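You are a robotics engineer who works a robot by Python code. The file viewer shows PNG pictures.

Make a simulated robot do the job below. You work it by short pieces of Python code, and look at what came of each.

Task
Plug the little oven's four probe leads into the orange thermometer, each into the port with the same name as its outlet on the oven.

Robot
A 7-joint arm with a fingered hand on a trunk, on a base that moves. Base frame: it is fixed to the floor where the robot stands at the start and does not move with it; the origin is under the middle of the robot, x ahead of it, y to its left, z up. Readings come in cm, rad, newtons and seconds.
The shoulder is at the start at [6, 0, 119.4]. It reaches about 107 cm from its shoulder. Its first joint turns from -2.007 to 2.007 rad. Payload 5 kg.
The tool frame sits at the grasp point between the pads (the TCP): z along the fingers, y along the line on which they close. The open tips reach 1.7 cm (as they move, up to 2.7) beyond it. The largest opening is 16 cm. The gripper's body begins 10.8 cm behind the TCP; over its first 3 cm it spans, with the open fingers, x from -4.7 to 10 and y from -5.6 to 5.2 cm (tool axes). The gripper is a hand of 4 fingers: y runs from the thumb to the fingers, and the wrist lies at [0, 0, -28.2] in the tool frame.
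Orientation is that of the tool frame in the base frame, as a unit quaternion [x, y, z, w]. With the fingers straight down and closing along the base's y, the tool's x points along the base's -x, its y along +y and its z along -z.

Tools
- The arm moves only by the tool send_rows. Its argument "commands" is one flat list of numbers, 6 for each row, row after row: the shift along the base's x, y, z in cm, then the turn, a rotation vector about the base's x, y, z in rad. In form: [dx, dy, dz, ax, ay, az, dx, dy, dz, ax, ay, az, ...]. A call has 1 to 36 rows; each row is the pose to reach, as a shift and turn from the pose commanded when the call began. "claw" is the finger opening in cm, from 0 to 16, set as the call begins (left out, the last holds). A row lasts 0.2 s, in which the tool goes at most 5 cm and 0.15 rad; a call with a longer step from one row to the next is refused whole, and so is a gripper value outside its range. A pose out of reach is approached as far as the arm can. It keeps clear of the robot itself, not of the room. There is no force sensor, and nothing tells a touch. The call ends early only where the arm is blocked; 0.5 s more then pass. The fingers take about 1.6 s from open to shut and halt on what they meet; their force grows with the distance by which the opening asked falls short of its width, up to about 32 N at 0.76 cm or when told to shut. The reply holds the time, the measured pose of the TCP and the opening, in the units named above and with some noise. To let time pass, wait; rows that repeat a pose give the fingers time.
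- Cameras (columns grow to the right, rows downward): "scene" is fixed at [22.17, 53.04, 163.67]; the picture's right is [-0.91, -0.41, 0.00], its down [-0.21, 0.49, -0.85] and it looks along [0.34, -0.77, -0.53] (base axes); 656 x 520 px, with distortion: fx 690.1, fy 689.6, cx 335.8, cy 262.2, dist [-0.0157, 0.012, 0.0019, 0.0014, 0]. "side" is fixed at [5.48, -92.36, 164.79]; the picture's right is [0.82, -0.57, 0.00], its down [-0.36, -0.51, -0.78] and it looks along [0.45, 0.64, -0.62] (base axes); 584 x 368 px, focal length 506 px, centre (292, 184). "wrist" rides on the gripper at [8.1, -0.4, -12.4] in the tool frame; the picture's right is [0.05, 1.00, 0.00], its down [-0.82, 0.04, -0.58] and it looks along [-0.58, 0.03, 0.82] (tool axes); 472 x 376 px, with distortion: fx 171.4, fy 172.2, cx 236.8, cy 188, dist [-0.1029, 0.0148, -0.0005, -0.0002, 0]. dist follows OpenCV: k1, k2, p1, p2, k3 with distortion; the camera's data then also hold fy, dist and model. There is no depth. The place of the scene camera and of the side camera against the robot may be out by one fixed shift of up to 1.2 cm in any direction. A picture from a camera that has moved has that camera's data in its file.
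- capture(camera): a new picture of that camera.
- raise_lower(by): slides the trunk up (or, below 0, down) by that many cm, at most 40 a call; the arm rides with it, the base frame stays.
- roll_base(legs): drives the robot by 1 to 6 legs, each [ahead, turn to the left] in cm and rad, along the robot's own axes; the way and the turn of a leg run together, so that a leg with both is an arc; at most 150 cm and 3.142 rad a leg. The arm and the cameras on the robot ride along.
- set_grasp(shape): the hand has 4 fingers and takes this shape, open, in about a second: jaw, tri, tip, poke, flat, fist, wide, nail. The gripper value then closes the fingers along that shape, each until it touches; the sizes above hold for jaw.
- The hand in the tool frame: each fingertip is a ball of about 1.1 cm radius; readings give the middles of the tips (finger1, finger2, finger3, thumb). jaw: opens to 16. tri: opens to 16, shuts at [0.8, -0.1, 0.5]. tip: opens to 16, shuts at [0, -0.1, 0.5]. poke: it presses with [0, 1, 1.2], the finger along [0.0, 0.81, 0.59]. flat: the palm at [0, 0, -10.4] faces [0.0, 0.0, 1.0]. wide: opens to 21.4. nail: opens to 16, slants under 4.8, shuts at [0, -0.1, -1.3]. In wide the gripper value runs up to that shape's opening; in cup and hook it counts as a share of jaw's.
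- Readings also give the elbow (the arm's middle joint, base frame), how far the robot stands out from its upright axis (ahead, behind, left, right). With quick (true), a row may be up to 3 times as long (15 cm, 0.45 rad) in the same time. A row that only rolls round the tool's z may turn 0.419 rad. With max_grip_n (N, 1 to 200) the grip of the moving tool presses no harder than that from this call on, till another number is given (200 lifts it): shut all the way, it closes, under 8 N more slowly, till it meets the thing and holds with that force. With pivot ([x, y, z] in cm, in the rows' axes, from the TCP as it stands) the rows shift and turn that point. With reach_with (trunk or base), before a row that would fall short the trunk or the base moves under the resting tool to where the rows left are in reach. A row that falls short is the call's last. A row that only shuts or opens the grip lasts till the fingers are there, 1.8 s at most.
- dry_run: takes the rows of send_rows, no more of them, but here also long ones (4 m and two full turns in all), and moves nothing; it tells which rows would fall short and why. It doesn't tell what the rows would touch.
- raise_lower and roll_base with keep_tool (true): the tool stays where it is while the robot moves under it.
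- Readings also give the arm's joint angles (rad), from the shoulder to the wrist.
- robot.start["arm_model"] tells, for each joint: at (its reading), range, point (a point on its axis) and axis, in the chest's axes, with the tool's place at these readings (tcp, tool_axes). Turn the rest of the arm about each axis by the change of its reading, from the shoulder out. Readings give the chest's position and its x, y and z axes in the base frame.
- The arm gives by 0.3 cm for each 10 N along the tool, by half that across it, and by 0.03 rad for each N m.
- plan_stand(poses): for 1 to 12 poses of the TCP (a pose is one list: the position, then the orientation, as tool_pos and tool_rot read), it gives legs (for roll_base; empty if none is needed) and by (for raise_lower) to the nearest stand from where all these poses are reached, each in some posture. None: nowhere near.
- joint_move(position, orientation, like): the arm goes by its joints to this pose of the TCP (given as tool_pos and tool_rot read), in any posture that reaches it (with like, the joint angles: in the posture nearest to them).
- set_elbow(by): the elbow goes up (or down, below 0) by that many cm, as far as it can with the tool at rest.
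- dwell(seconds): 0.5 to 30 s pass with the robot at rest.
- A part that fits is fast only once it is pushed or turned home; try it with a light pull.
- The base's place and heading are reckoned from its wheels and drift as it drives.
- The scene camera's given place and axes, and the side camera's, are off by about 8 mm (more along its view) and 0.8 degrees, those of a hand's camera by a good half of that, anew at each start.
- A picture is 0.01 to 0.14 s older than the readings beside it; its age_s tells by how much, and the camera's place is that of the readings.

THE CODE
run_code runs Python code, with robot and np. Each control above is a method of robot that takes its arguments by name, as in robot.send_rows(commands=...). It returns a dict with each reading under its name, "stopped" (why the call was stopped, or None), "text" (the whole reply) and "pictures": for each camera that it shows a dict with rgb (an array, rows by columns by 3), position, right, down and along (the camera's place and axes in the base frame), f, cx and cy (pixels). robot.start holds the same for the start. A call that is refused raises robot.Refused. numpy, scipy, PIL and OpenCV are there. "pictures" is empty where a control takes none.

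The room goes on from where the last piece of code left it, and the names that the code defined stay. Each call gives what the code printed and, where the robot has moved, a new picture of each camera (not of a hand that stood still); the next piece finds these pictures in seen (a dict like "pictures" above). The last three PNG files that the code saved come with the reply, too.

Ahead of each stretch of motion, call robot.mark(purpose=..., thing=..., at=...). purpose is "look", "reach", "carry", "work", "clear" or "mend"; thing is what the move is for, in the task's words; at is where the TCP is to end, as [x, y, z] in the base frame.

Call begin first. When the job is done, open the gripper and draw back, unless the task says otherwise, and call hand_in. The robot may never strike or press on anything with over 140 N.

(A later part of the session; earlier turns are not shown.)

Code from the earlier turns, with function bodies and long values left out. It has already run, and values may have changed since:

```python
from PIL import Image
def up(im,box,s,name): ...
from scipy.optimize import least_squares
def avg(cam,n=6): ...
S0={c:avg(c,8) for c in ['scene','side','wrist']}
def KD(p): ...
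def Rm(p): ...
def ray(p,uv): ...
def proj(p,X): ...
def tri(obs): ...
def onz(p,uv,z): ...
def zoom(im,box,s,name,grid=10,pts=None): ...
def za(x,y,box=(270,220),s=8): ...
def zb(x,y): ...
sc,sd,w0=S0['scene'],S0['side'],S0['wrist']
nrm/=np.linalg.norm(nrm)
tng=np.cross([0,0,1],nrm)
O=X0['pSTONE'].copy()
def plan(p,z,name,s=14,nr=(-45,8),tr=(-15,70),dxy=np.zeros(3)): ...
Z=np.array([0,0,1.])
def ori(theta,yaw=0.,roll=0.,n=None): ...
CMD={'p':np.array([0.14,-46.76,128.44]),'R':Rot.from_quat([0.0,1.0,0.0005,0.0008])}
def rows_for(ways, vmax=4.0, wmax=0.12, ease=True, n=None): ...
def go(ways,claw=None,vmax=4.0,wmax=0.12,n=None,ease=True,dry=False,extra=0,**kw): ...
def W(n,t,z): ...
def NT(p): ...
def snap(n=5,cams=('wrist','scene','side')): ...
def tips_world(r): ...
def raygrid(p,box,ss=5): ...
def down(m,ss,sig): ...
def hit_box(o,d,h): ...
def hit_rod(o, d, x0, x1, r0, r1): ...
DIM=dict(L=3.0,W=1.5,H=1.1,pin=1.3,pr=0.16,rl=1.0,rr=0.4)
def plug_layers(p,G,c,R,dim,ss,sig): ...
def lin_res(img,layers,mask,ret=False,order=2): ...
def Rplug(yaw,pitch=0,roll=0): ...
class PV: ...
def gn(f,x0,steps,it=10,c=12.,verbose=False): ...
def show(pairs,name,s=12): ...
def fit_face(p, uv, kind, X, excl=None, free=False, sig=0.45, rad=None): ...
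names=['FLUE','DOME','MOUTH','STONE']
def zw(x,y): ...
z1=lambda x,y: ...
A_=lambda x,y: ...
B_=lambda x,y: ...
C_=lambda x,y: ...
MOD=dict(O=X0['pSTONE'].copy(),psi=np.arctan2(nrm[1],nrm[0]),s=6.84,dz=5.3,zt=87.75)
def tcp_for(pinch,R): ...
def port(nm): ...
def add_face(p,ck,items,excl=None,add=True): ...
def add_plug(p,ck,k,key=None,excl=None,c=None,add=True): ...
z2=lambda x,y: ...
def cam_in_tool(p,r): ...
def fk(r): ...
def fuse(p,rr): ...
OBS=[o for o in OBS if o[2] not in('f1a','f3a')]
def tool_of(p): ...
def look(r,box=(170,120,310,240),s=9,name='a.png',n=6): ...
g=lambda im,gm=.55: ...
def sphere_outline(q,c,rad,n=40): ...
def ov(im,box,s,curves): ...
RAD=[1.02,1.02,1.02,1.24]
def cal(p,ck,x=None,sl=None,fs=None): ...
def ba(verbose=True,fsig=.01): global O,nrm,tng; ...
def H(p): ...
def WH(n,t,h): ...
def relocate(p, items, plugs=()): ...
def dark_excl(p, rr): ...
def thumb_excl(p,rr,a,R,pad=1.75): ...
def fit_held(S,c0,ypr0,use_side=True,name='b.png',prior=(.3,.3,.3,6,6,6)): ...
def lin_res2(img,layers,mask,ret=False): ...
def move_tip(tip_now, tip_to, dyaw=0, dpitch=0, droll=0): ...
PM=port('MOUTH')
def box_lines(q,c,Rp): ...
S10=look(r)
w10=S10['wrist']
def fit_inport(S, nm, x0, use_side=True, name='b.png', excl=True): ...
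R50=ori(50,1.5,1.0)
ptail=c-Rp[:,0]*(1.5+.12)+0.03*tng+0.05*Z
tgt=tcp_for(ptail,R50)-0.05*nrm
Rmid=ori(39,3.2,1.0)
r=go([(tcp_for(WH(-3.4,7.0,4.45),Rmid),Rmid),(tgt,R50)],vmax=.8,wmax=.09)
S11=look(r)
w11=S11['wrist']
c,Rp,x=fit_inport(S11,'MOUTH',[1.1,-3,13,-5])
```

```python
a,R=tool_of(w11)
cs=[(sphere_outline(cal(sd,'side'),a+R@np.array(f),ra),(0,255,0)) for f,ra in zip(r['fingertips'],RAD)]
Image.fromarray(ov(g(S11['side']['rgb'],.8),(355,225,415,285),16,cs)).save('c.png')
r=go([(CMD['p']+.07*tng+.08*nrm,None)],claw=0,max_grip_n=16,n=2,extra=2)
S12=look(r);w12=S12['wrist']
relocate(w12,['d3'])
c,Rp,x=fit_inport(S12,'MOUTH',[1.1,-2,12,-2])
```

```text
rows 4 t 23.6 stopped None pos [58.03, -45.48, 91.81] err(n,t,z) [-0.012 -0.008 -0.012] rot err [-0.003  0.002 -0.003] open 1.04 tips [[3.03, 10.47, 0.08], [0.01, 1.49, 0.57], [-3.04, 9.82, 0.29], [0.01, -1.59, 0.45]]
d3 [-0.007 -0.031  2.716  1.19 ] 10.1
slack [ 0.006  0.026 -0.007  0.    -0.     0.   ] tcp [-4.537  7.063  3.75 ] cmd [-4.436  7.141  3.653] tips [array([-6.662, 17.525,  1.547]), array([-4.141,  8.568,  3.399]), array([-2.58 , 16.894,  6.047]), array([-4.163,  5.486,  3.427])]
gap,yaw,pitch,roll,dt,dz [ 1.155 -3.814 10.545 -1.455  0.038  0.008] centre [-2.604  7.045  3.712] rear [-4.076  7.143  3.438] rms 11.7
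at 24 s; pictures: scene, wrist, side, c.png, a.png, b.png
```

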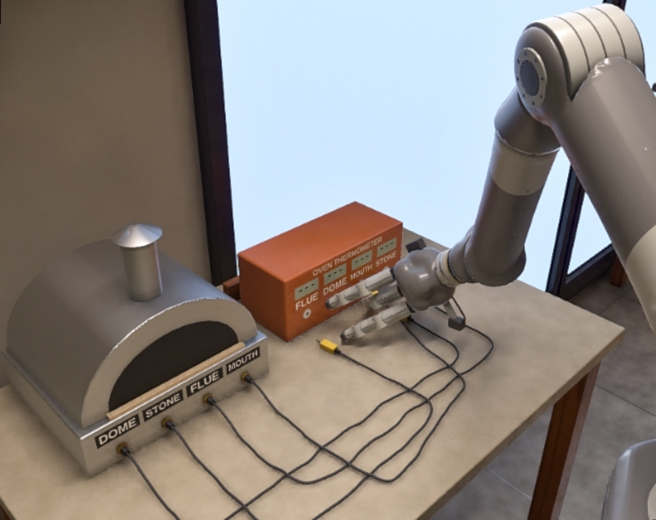

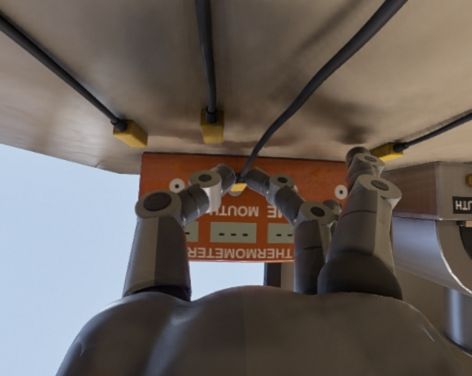

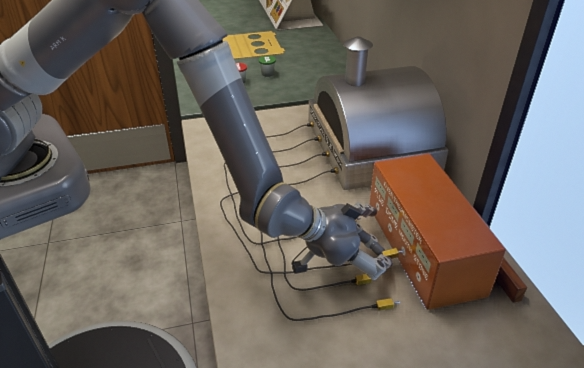

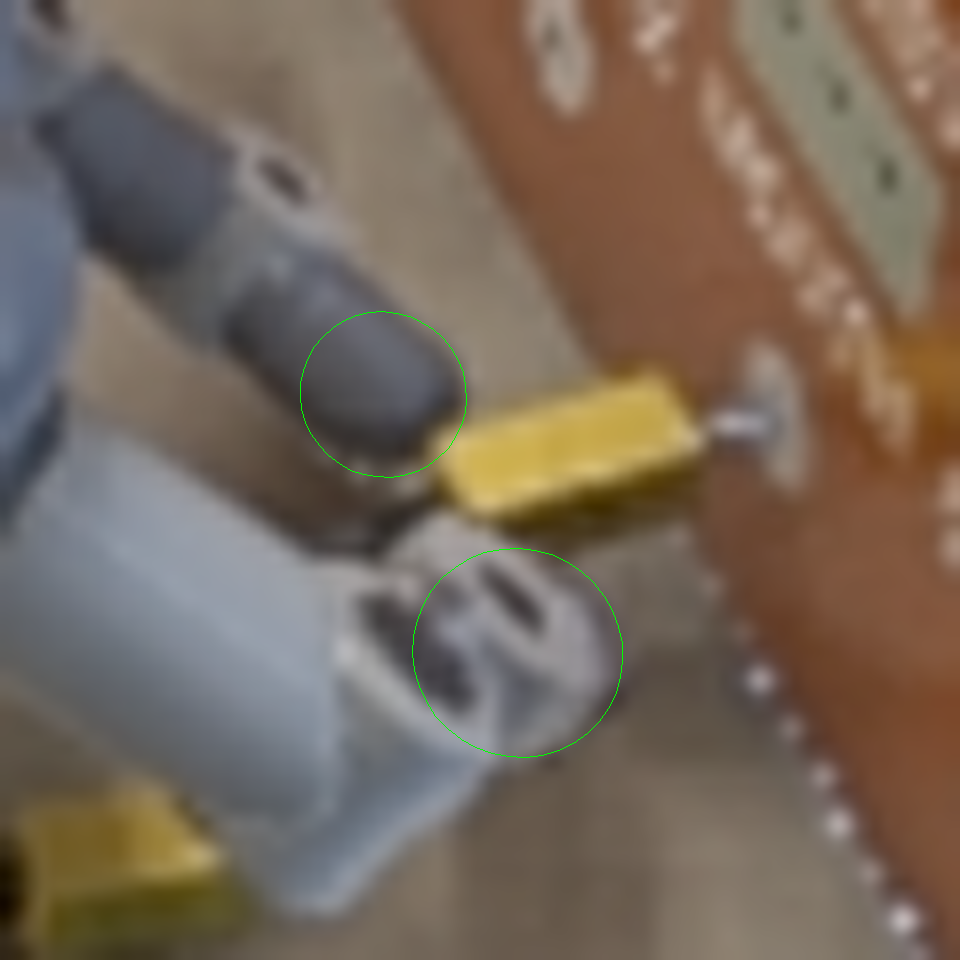

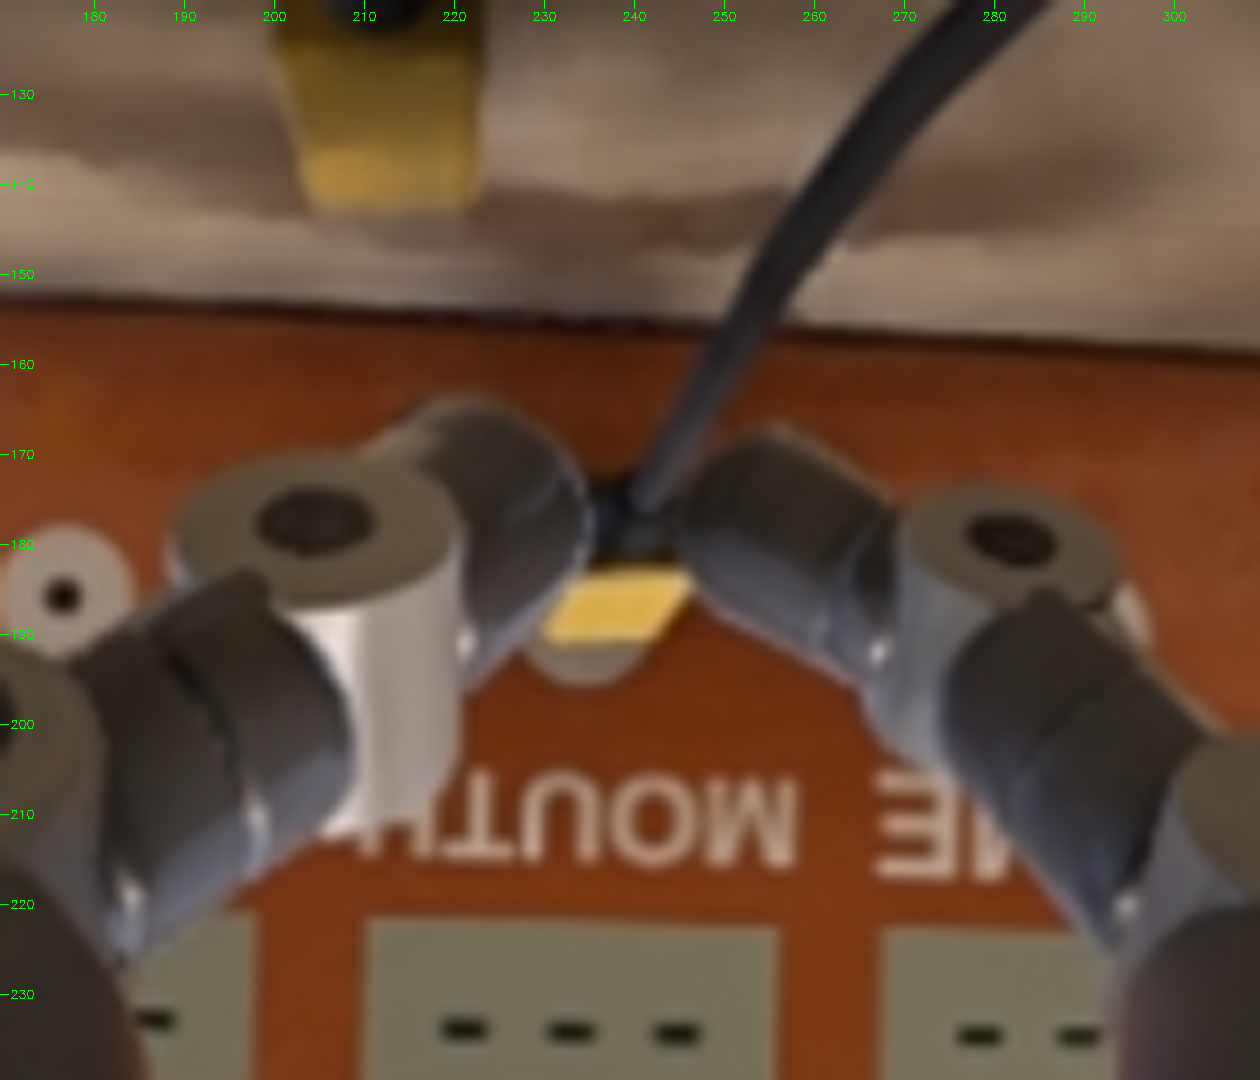

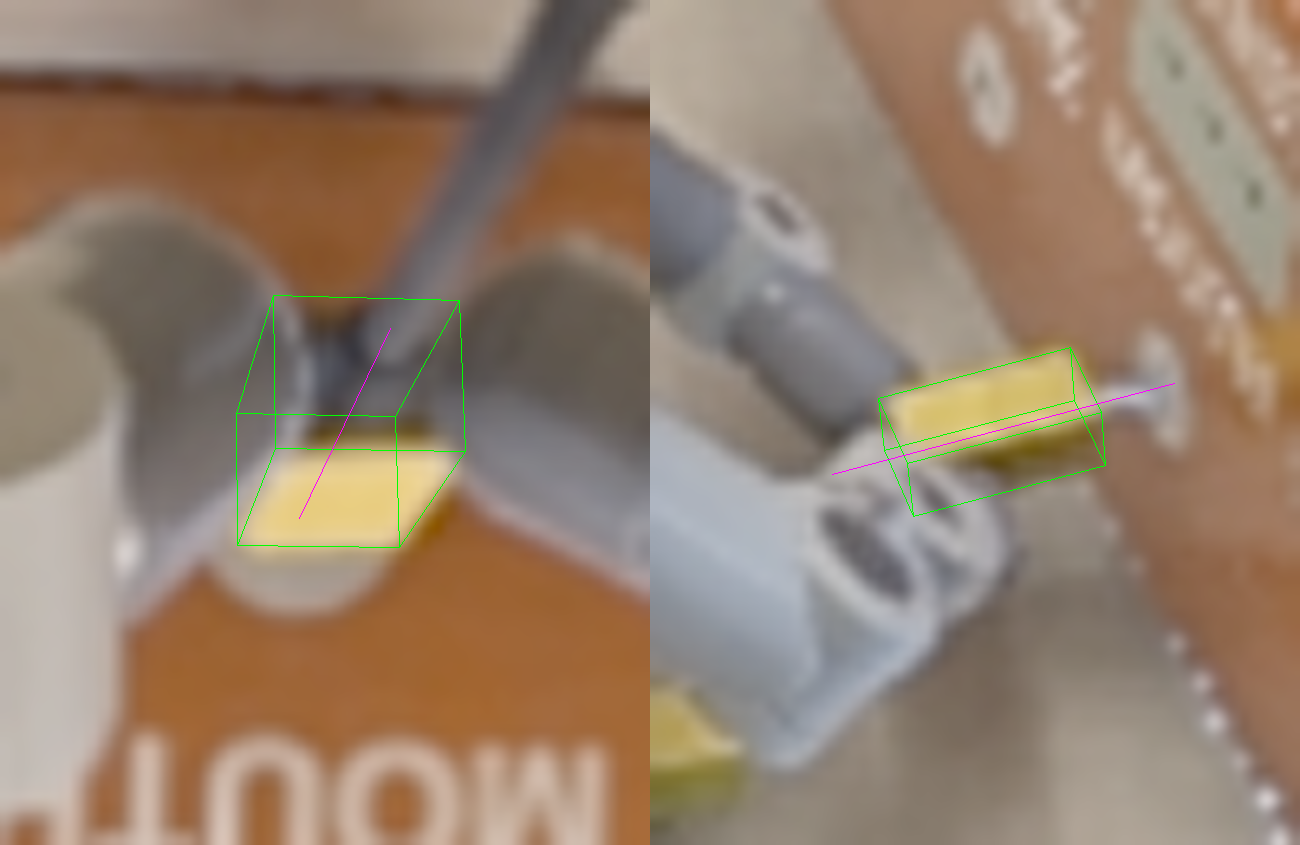

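```python
robot.mark(purpose='work',thing='MOUTH lead plug into MOUTH port',at=[float(v) for v in WH(-3.3,6.85,4.6)])
hole=c+Rp[:,0]*(1.5+x[0])
ways=[move_tip(hole,hole+(PM-hole)*k,dyaw=3.6*k,dpitch=-10.6*k) for k in(.5,1)]+[move_tip(hole,PM+.35*nrm,dyaw=3.6,dpitch=-10.6)]
r=go(ways,vmax=.35,wmax=.05)
S13=look(r);w13=S13['wrist']
relocate(w13,['d3'])
c,Rp,x=fit_inport(S13,'MOUTH',[.85,0,0,-1])
```

```text
rows 8 t 25.7 stopped None pos [58.18, -45.93, 92.75] err(n,t,z) [-0.03  -0.057  0.111] rot err [-0.     0.007 -0.001] open 1.04 tips [[3.05, 9.48, 0.45], [0.01, 1.49, 0.57], [-2.92, 9.55, 0.36], [0.01, -1.59, 0.45]]
d3 [-0.009 -0.028  2.718  1.191] 10.0
slack [ 0.008  0.024 -0.007  0.    -0.     0.   ] tcp [-4.221  6.76   4.562] cmd [-4.119  6.822  4.47 ] tips [array([-7.1  , 16.079,  2.5  ]), array([-3.997,  8.284,  4.146]), array([-2.534, 16.45 ,  6.33 ]), array([-3.814,  5.207,  4.172])]
gap,yaw,pitch,roll,dt,dz [ 0.89  -1.012  1.801 -2.716 -0.02   0.091] centre [-2.388  6.856  4.206] rear [-3.887  6.882  4.159] rms 8.8
at 26 s; pictures: scene, wrist, side, a.png, b.png
```

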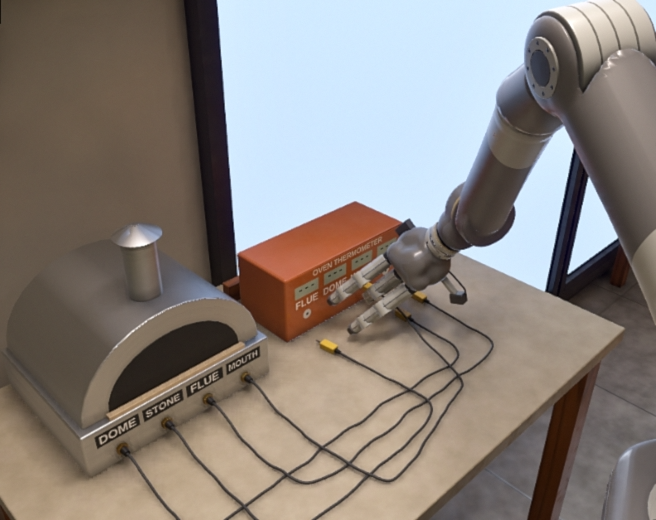

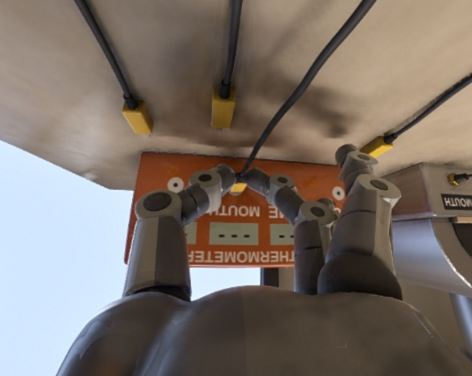

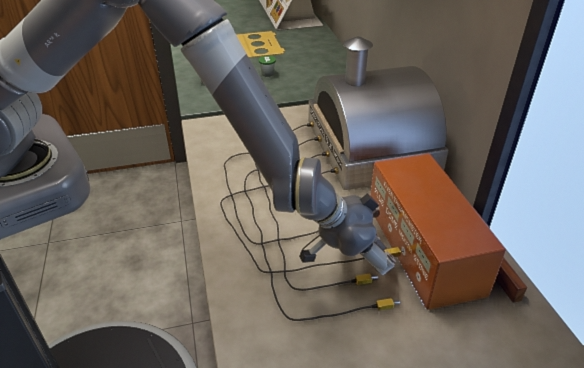

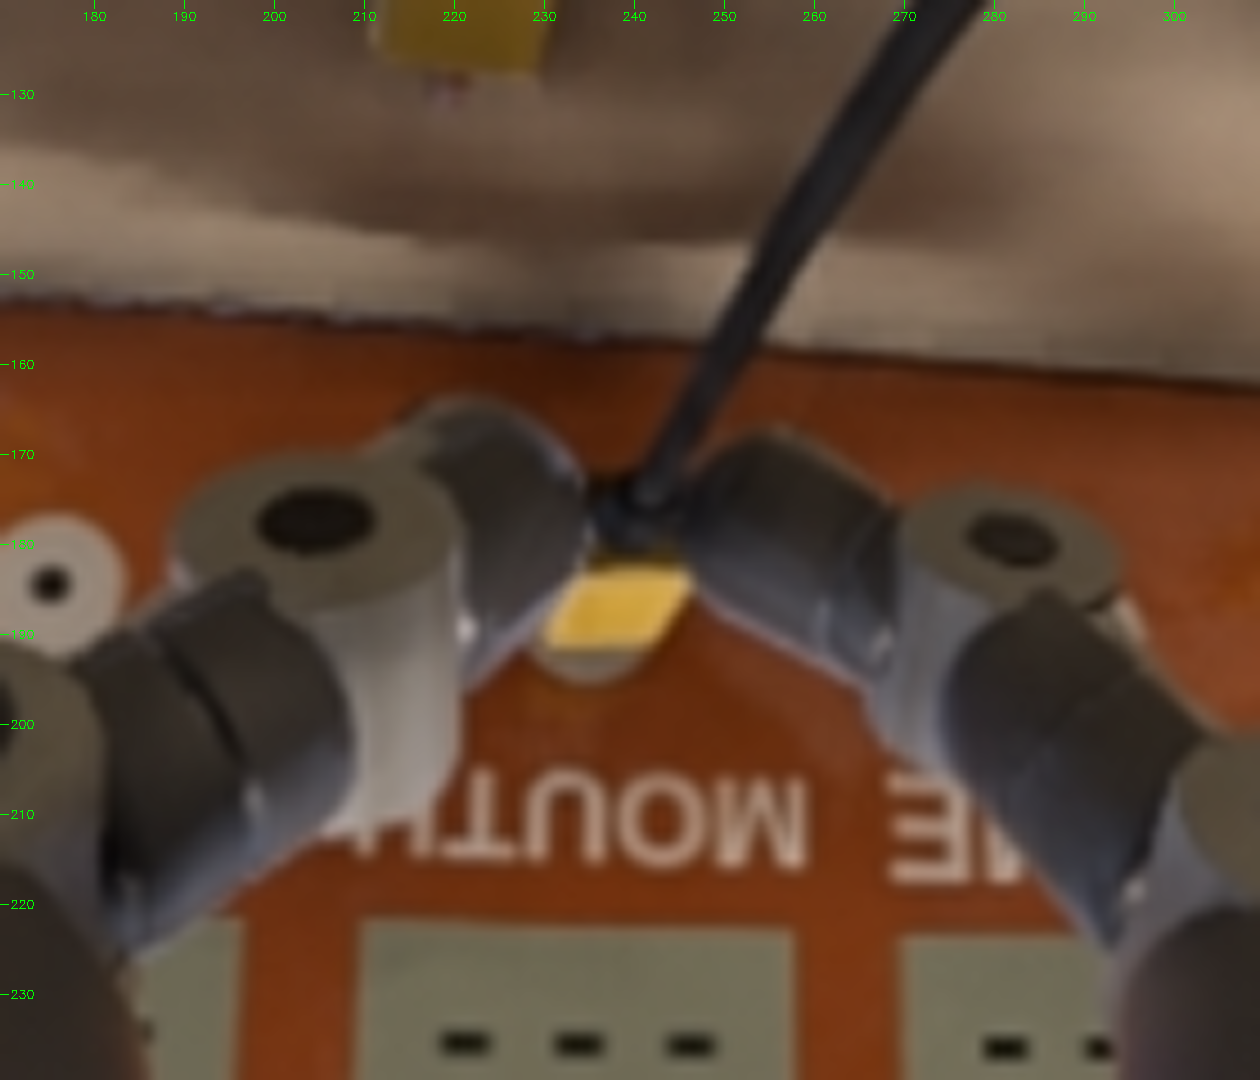

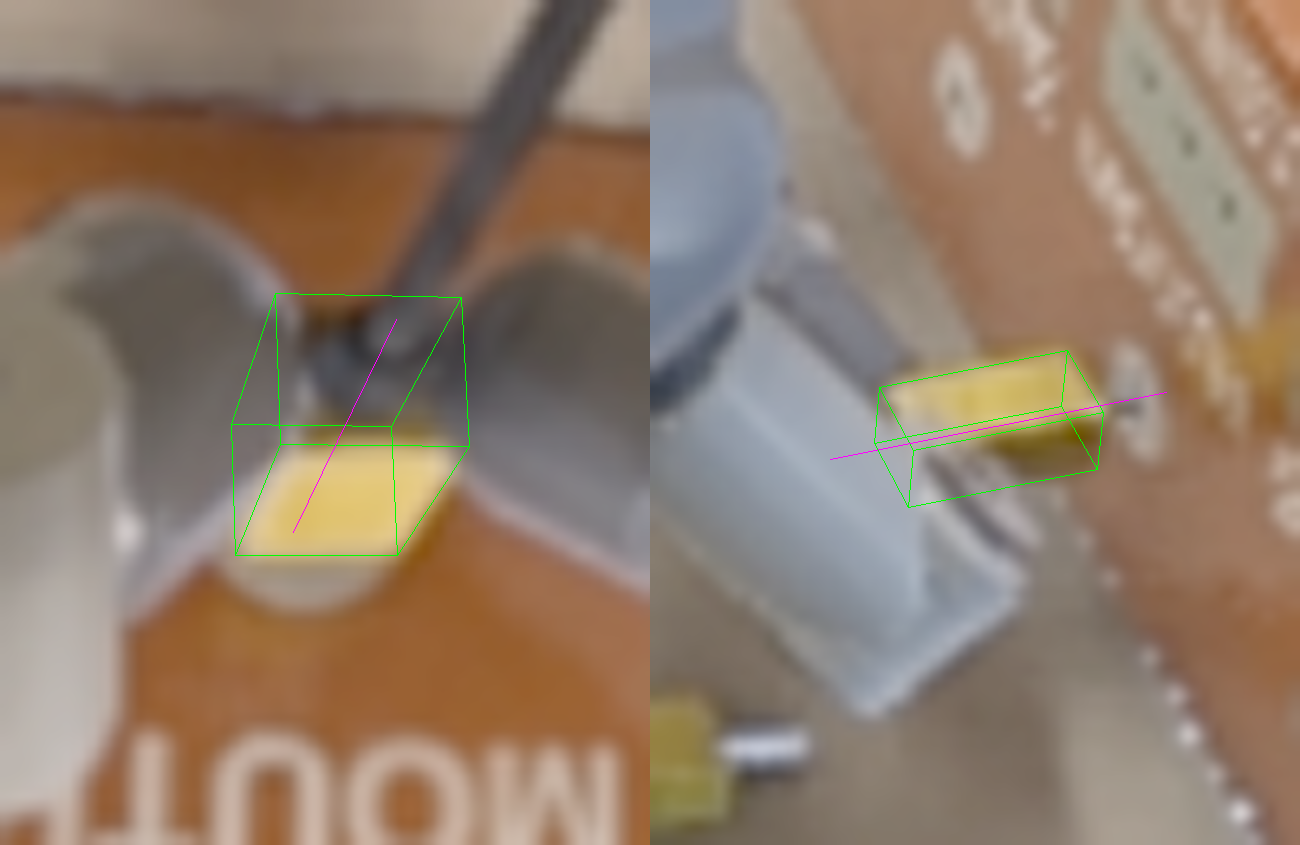

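```python
r=go([(CMD['p']+.6*nrm,None)],vmax=.3)
S14=look(r);w14=S14['wrist']
relocate(w14,['d3'])
c,Rp,x=fit_inport(S14,'MOUTH',[.35,0,0,-1])
```

```text
rows 4 t 27.0 stopped None pos [58.39, -46.02, 92.58] err(n,t,z) [-0.401 -0.067 -0.059] rot err [-0.     0.007 -0.001] open 1.05 tips [[3.05, 9.48, 0.45], [0.0, 1.67, 0.63], [-2.92, 9.55, 0.36], [0.01, -1.59, 0.45]]
d3 [ 0.11  -0.025  2.716  1.189] 10.5
slack [-0.097  0.02  -0.006  0.     0.    -0.   ] tcp [-3.782  6.728  4.449] cmd [-3.519  6.822  4.47 ] tips [array([-6.671, 16.04 ,  2.373]), array([-3.529,  8.435,  3.994]), array([-2.107, 16.422,  6.205]), array([-3.372,  5.175,  4.061])]
gap,yaw,pitch,roll,dt,dz [ 0.531 -0.427  2.723 -2.459 -0.006  0.044] centre [-2.029  6.842  4.138] rear [-3.527  6.853  4.066] rms 9.1
at 27 s; pictures: scene, wrist, side, a.png, b.png
```

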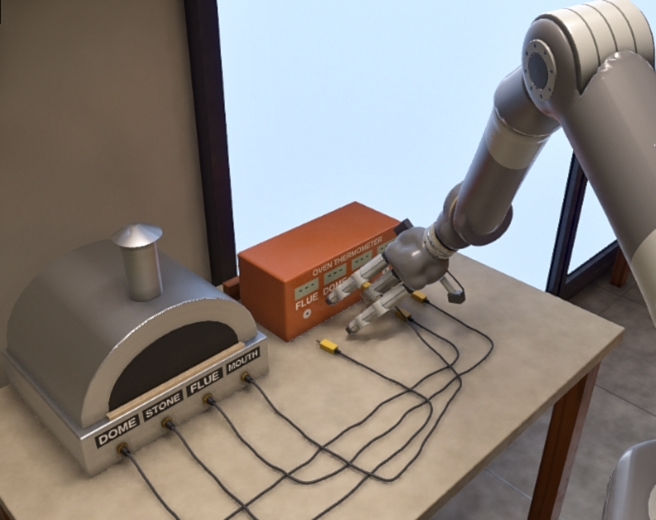

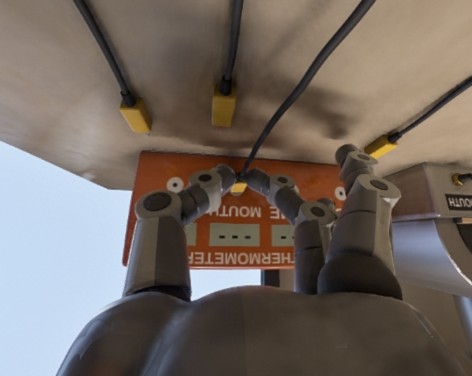

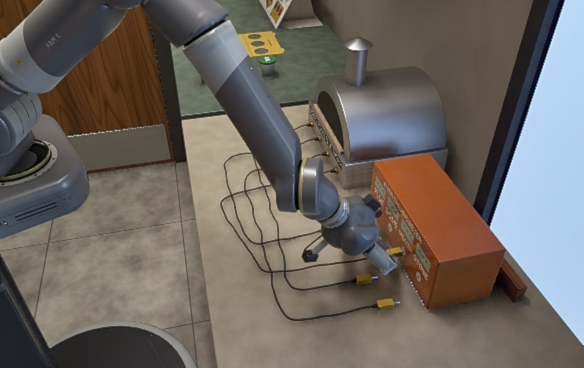

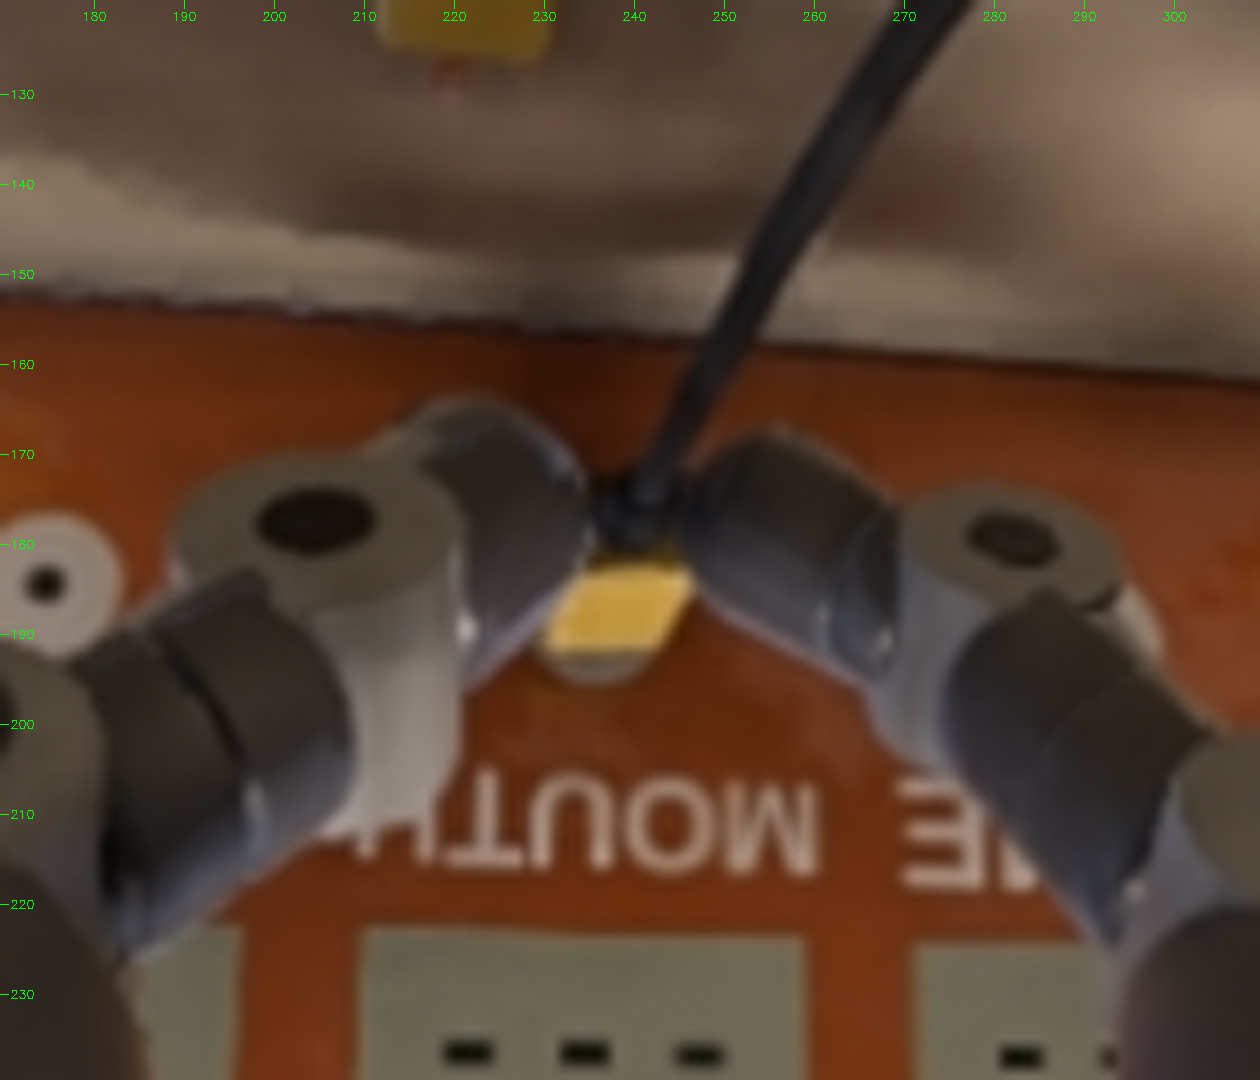

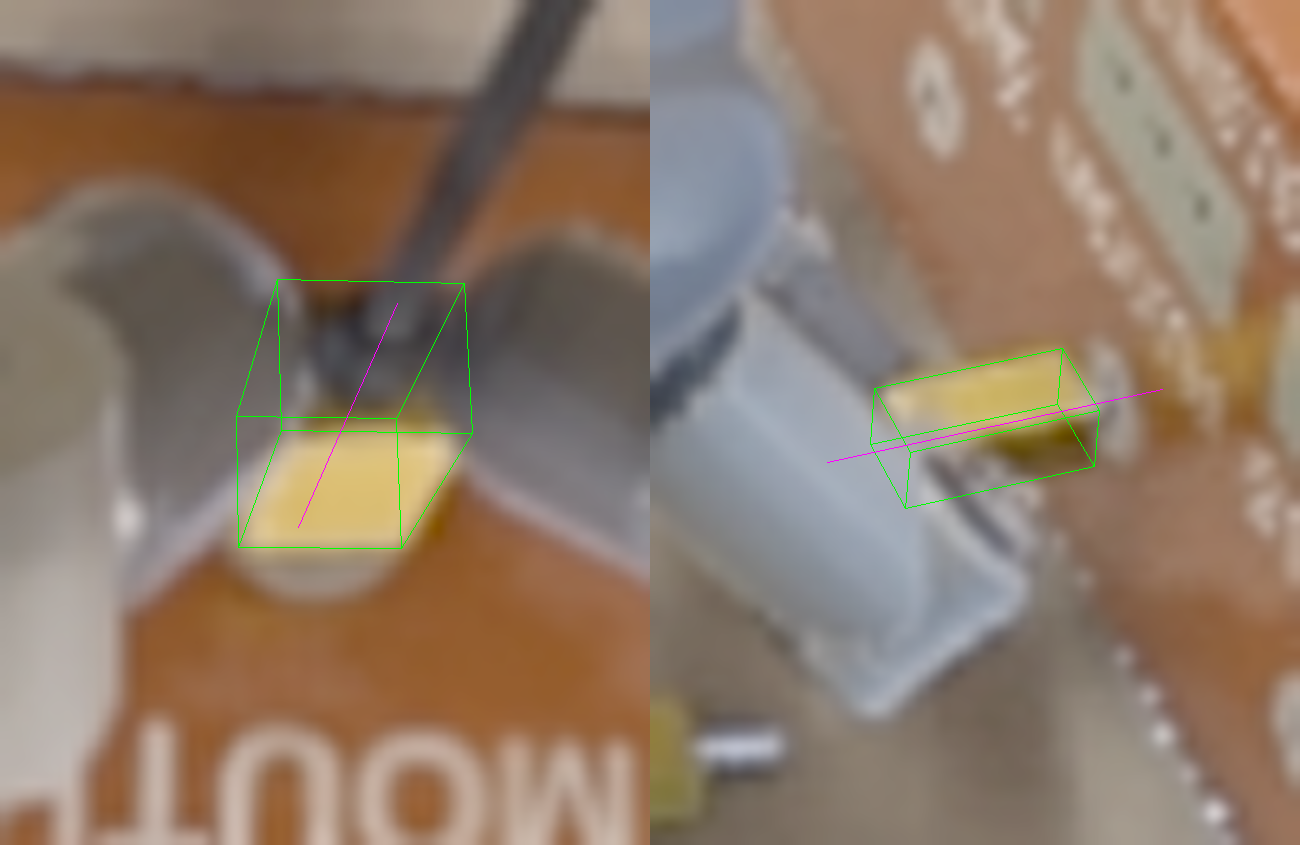

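```python
r=go([(CMD['p']+.5*nrm+.1*Z,None)],vmax=.25)
S15=look(r);w15=S15['wrist']
relocate(w15,['d3'])
c,Rp,x=fit_inport(S15,'MOUTH',[.25,0,0,-1])
```

```text
rows 4 t 28.2 stopped None pos [58.92, -46.37, 92.84] err(n,t,z) [-0.282 -0.206  0.101] rot err [ 0.002  0.009 -0.   ] open 1.05 tips [[3.05, 9.48, 0.45], [0.0, 1.67, 0.63], [-2.92, 9.55, 0.36], [0.01, -1.59, 0.45]]
d3 [-0.141 -0.016  2.664  1.161] 9.8
slack [ 0.125  0.016 -0.003  0.    -0.     0.   ] tcp [-3.349  6.857  4.616] cmd [-3.019  6.822  4.57 ] tips [array([-6.246, 16.168,  2.546]), array([-3.099,  8.564,  4.16 ]), array([-1.671, 16.551,  6.364]), array([-2.941,  5.304,  4.227])]
gap,yaw,pitch,roll,dt,dz [ 0.039 -4.081  0.771 -1.587 -0.107  0.042] centre [-1.535  6.836  4.211] rear [-3.031  6.943  4.191] rms 11.1
at 28 s; pictures: scene, wrist, side, a.png, b.png
```

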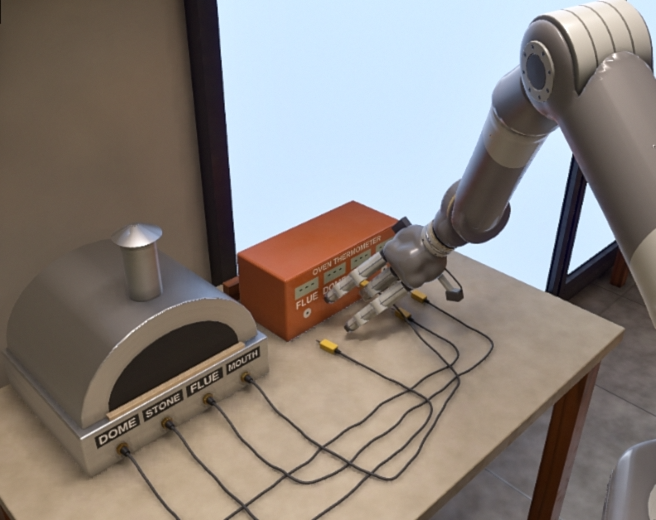

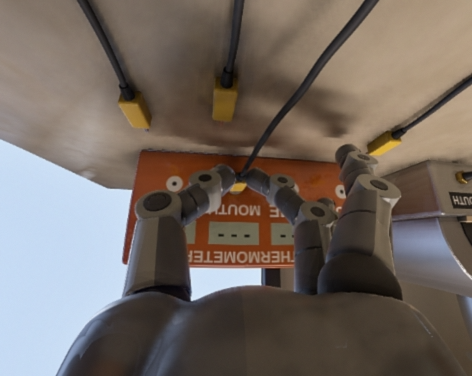

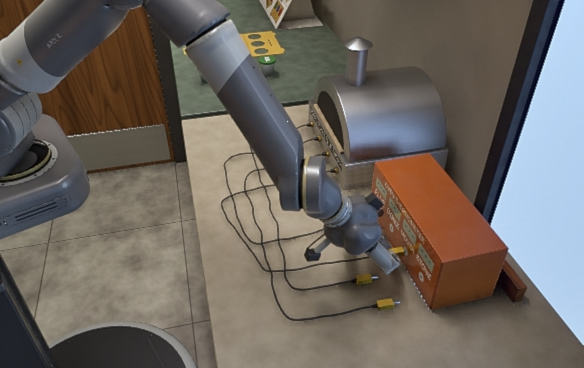

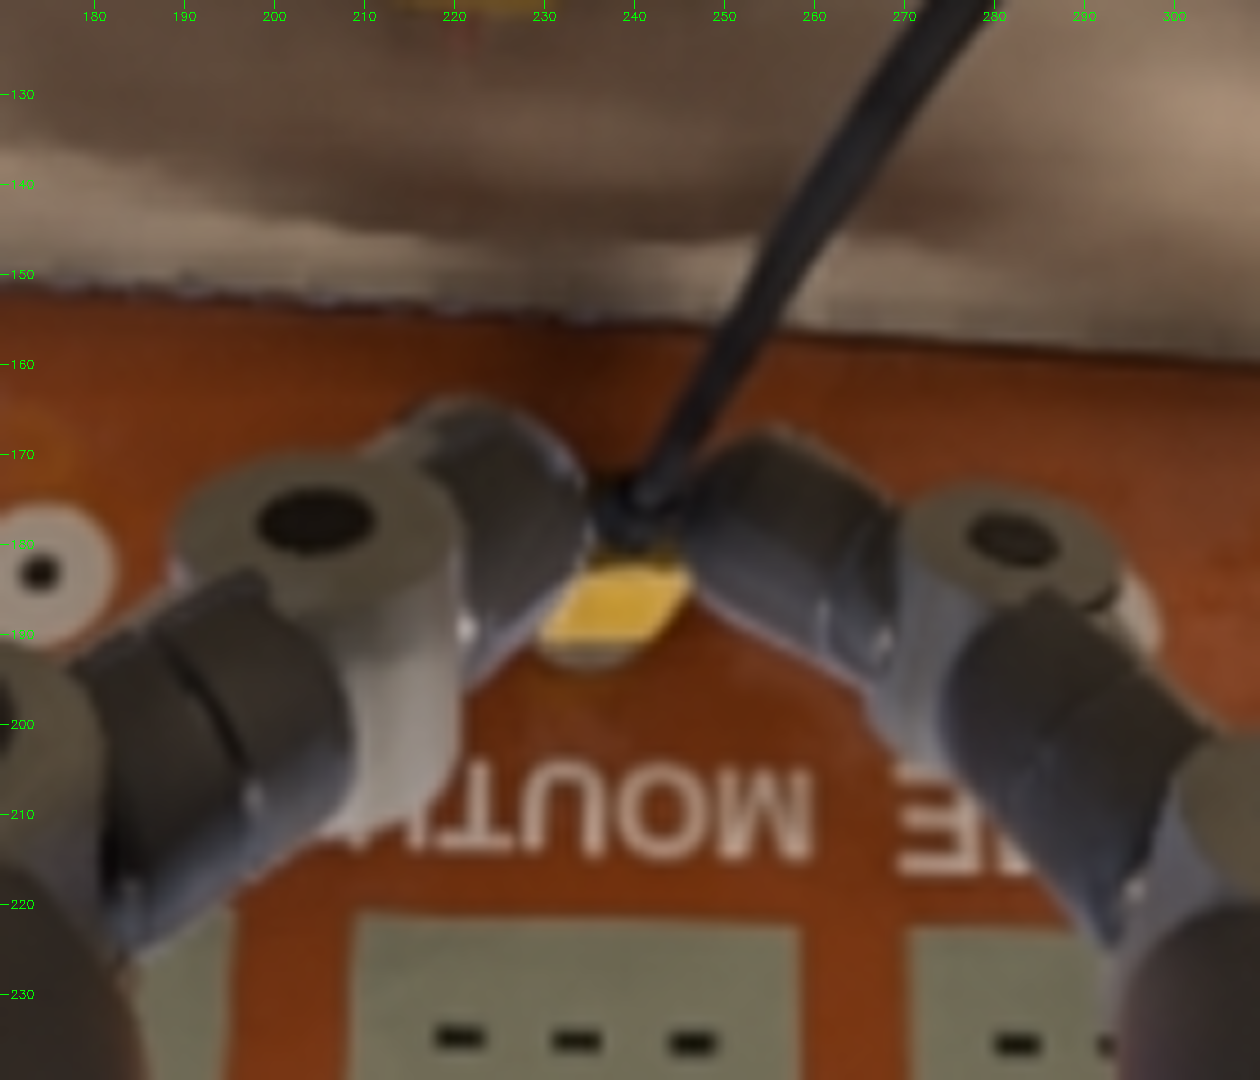

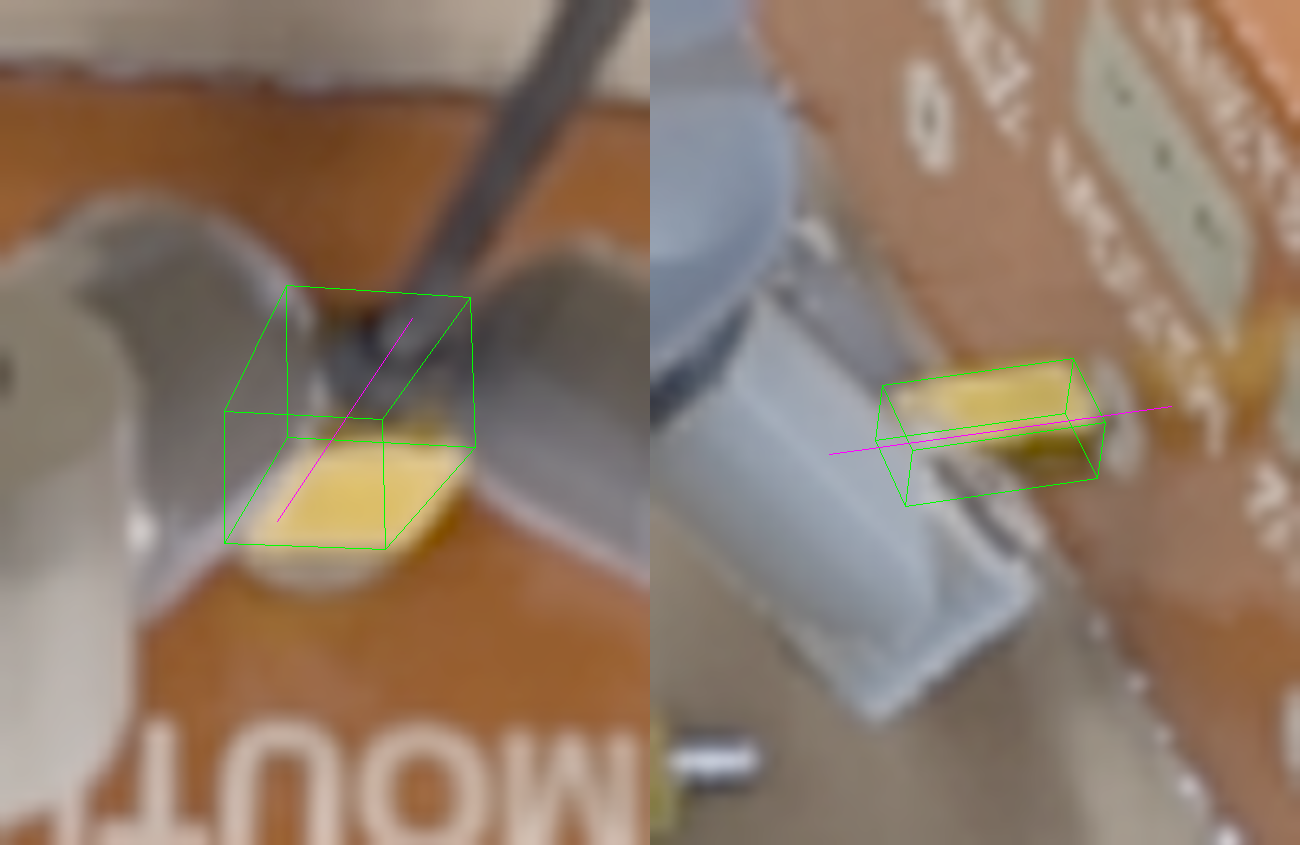

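```python
BOX=dict(dn=0.,dt=0.,dpsi=0.)
n0v=nrm.copy();t0v=tng.copy();O0=O.copy();PSI0=MOD['psi']
def bframe(b=None):
    b=b or BOX;ps=PSI0+np.radians(b['dpsi']);n=np.array([np.cos(ps),np.sin(ps),0]);t=np.cross(Z,n)
    mid=O0+1.5*MOD['s']*t0v+b['dn']*n0v+b['dt']*t0v
    return mid,n,t
def bpoint(key,b=None):
    mid,n,t=bframe(b);i=names.index(key[1:]) if key[0]=='p' else int(key[1])-1
    return mid+(1.5-i)*MOD['s']*t+(MOD['dz']*Z if key[0]=='d' else 0)
def port(nm): return bpoint('p'+nm)
def box_track(S,items):
    obs=[]
    for ck,keys in items.items():
        q=cal(S[ck],ck)
        for key in keys:
            X=bpoint(key);u,x,e=fit_face(q,proj(q,X)[0],'ring' if key[0]=='p' else 'disp',X,free=(ck=='wrist'),rad=(.93,.26))
            if ck!='wrist':
                ref=[o[3] for o in OBS if o[0]==ck and o[2]==key]
                if ref: u=u-(ref[0]-proj(q,bpoint(key,dict(dn=0,dt=0,dpsi=0)))[0])
            obs.append((ck,key,u,e))
    w=S['wrist']
    def f(x):
        b=dict(dn=x[0],dt=x[1],dpsi=x[2]);r=[]
        for ck,key,u,e in obs:
            q=cal(S[ck],ck,None,x[3:] if ck=='wrist' else None);r.append((proj(q,bpoint(key,b))[0]-u)/.15)
        return np.r_[np.concatenate(r),x[3:6]/.07,x[6:]/.001]
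    s=least_squares(f,np.r_[BOX['dn'],BOX['dt'],BOX['dpsi'],np.zeros(6)],x_scale=[.1,.1,.3]+[.1]*3+[.001]*3,loss='soft_l1');x=s.x
    BOX.update(dn=x[0],dt=x[1],dpsi=x[2]);w['slack']=x[3:]
    print('box',x[:3],'slack',x[3:6],[(o[0][:2],o[1],np.round(f(x)[2*i:2*i+2]*.15,1).tolist()) for i,o in enumerate(obs)])
    a,R=tool_of(w);print('tcp',H(a),'cmd',H(CMD['p']),'tips',[H(a+R@np.array(f_)) for f_ in w['rd']['fingertips']])
IT={'scene':['pFLUE','d1'],'side':['pSTONE','d4','d3','pDOME'],'wrist':['d3','pSTONE']}
for S in(S13,S14,S15):
    box_track(S,IT);box_track(S,IT)
Image.fromarray(np.hstack([ov(S['side']['rgb'],(465,220,545,320),8,[]) for S in(S0,S15)])).save('a.png')
Image.fromarray(np.hstack([ov(g(S['scene']['rgb'],.7),(205,245,275,325),9,[]) for S in(S0,S15)])).save('b.png')
```

```text
box [ 0.003 -0.003 -0.029] slack [0.001 0.039 0.015] [('sc', 'pFLUE', [0.0, -0.1]), ('sc', 'd1', [0.0, 0.0]), ('si', 'pSTONE', [-0.1, -0.0]), ('si', 'd4', [0.0, -0.2]), ('si', 'd3', [0.0, 0.2]), ('si', 'pDOME', [-0.0, -0.0]), ('wr', 'd3', [0.0, -0.1]), ('wr', 'pSTONE', [-0.0, 0.1])]
tcp [-4.196  6.756  4.571] cmd [-3.019  6.822  4.57 ] tips [array([-7.075, 16.074,  2.507]), array([-3.972,  8.279,  4.154]), array([-2.509, 16.446,  6.337]), array([-3.788,  5.203,  4.181])]
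box [ 0.004 -0.004 -0.038] slack [0.001 0.038 0.014] [('sc', 'pFLUE', [0.0, -0.1]), ('sc', 'd1', [0.0, 0.0]), ('si', 'pSTONE', [-0.1, -0.0]), ('si', 'd4', [0.0, -0.2]), ('si', 'd3', [0.0, 0.2]), ('si', 'pDOME', [-0.0, -0.0]), ('wr', 'd3', [0.0, -0.1]), ('wr', 'pSTONE', [-0.0, 0.1])]
tcp [-4.196  6.755  4.571] cmd [-3.019  6.822  4.57 ] tips [array([-7.075, 16.073,  2.507]), array([-3.972,  8.278,  4.154]), array([-2.51 , 16.445,  6.337]), array([-3.789,  5.202,  4.181])]
box [0.004 0.007 0.001] slack [-0.101  0.022 -0.019] [('sc', 'pFLUE', [-0.0, -0.0]), ('sc', 'd1', [-0.0, 0.1]), ('si', 'pSTONE', [-0.1, -0.0]), ('si', 'd4', [0.0, -0.1]), ('si', 'd3', [0.1, 0.5]), ('si', 'pDOME', [-0.0, -0.0]), ('wr', 'd3', [0.0, -0.0]), ('wr', 'pSTONE', [-0.1, 0.0])]
tcp [-3.793  6.723  4.455] cmd [-3.019  6.822  4.57 ] tips [array([-6.684, 16.034,  2.376]), array([-3.541,  8.43 ,  3.999]), array([-2.12 , 16.418,  6.208]), array([-3.383,  5.17 ,  4.067])]
box [0.001 0.008 0.01 ] slack [-0.1    0.022 -0.018] [('sc', 'pFLUE', [0.0, -0.0]), ('sc', 'd1', [-0.0, 0.1]), ('si', 'pSTONE', [-0.1, -0.1]), ('si', 'd4', [0.0, -0.2]), ('si', 'd3', [0.1, 0.5]), ('si', 'pDOME', [-0.0, 0.0]), ('wr', 'd3', [0.0, -0.0]), ('wr', 'pSTONE', [-0.1, 0.0])]
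tcp [-3.792  6.725  4.454] cmd [-3.019  6.822  4.57 ] tips [array([-6.683, 16.037,  2.376]), array([-3.54 ,  8.433,  3.999]), array([-2.119, 16.42 ,  6.207]), array([-3.383,  5.172,  4.066])]
box [ 0.293 -0.167  0.672] slack [-0.064 -0.005 -0.073] [('sc', 'pFLUE', [-0.1, -0.2]), ('sc', 'd1', [0.2, -0.2]), ('si', 'pSTONE', [4.3, -0.6]), ('si', 'd4', [-0.1, -3.3]), ('si', 'd3', [-0.2, 0.0]), ('si', 'pDOME', [-0.0, 0.1]), ('wr', 'd3', [0.0, 0.0]), ('wr', 'pSTONE', [-0.1, -0.0])]
tcp [-3.397  6.65   4.616] cmd [-3.019  6.822  4.57 ] tips [array([-6.288, 15.963,  2.546]), array([-3.145,  8.357,  4.159]), array([-1.712, 16.343,  6.363]), array([-2.99 ,  5.096,  4.226])]
box [ 0.321 -0.142  0.97 ] slack [-0.044  0.012 -0.021] [('sc', 'pFLUE', [-0.0, -0.1]), ('sc', 'd1', [0.0, 0.1]), ('si', 'pSTONE', [0.0, 0.0]), ('si', 'd4', [-0.1, -0.2]), ('si', 'd3', [0.0, 0.4]), ('si', 'pDOME', [-0.0, -0.1]), ('wr', 'd3', [0.0, 0.0]), ('wr', 'pSTONE', [-0.0, -0.0])]
tcp [-3.345  6.677  4.619] cmd [-3.019  6.822  4.57 ] tips [array([-6.236, 15.99 ,  2.549]), array([-3.093,  8.385,  4.163]), array([-1.66 , 16.371,  6.366]), array([-2.937,  5.124,  4.23 ])]
at 28 s; pictures: a.png, b.png
```

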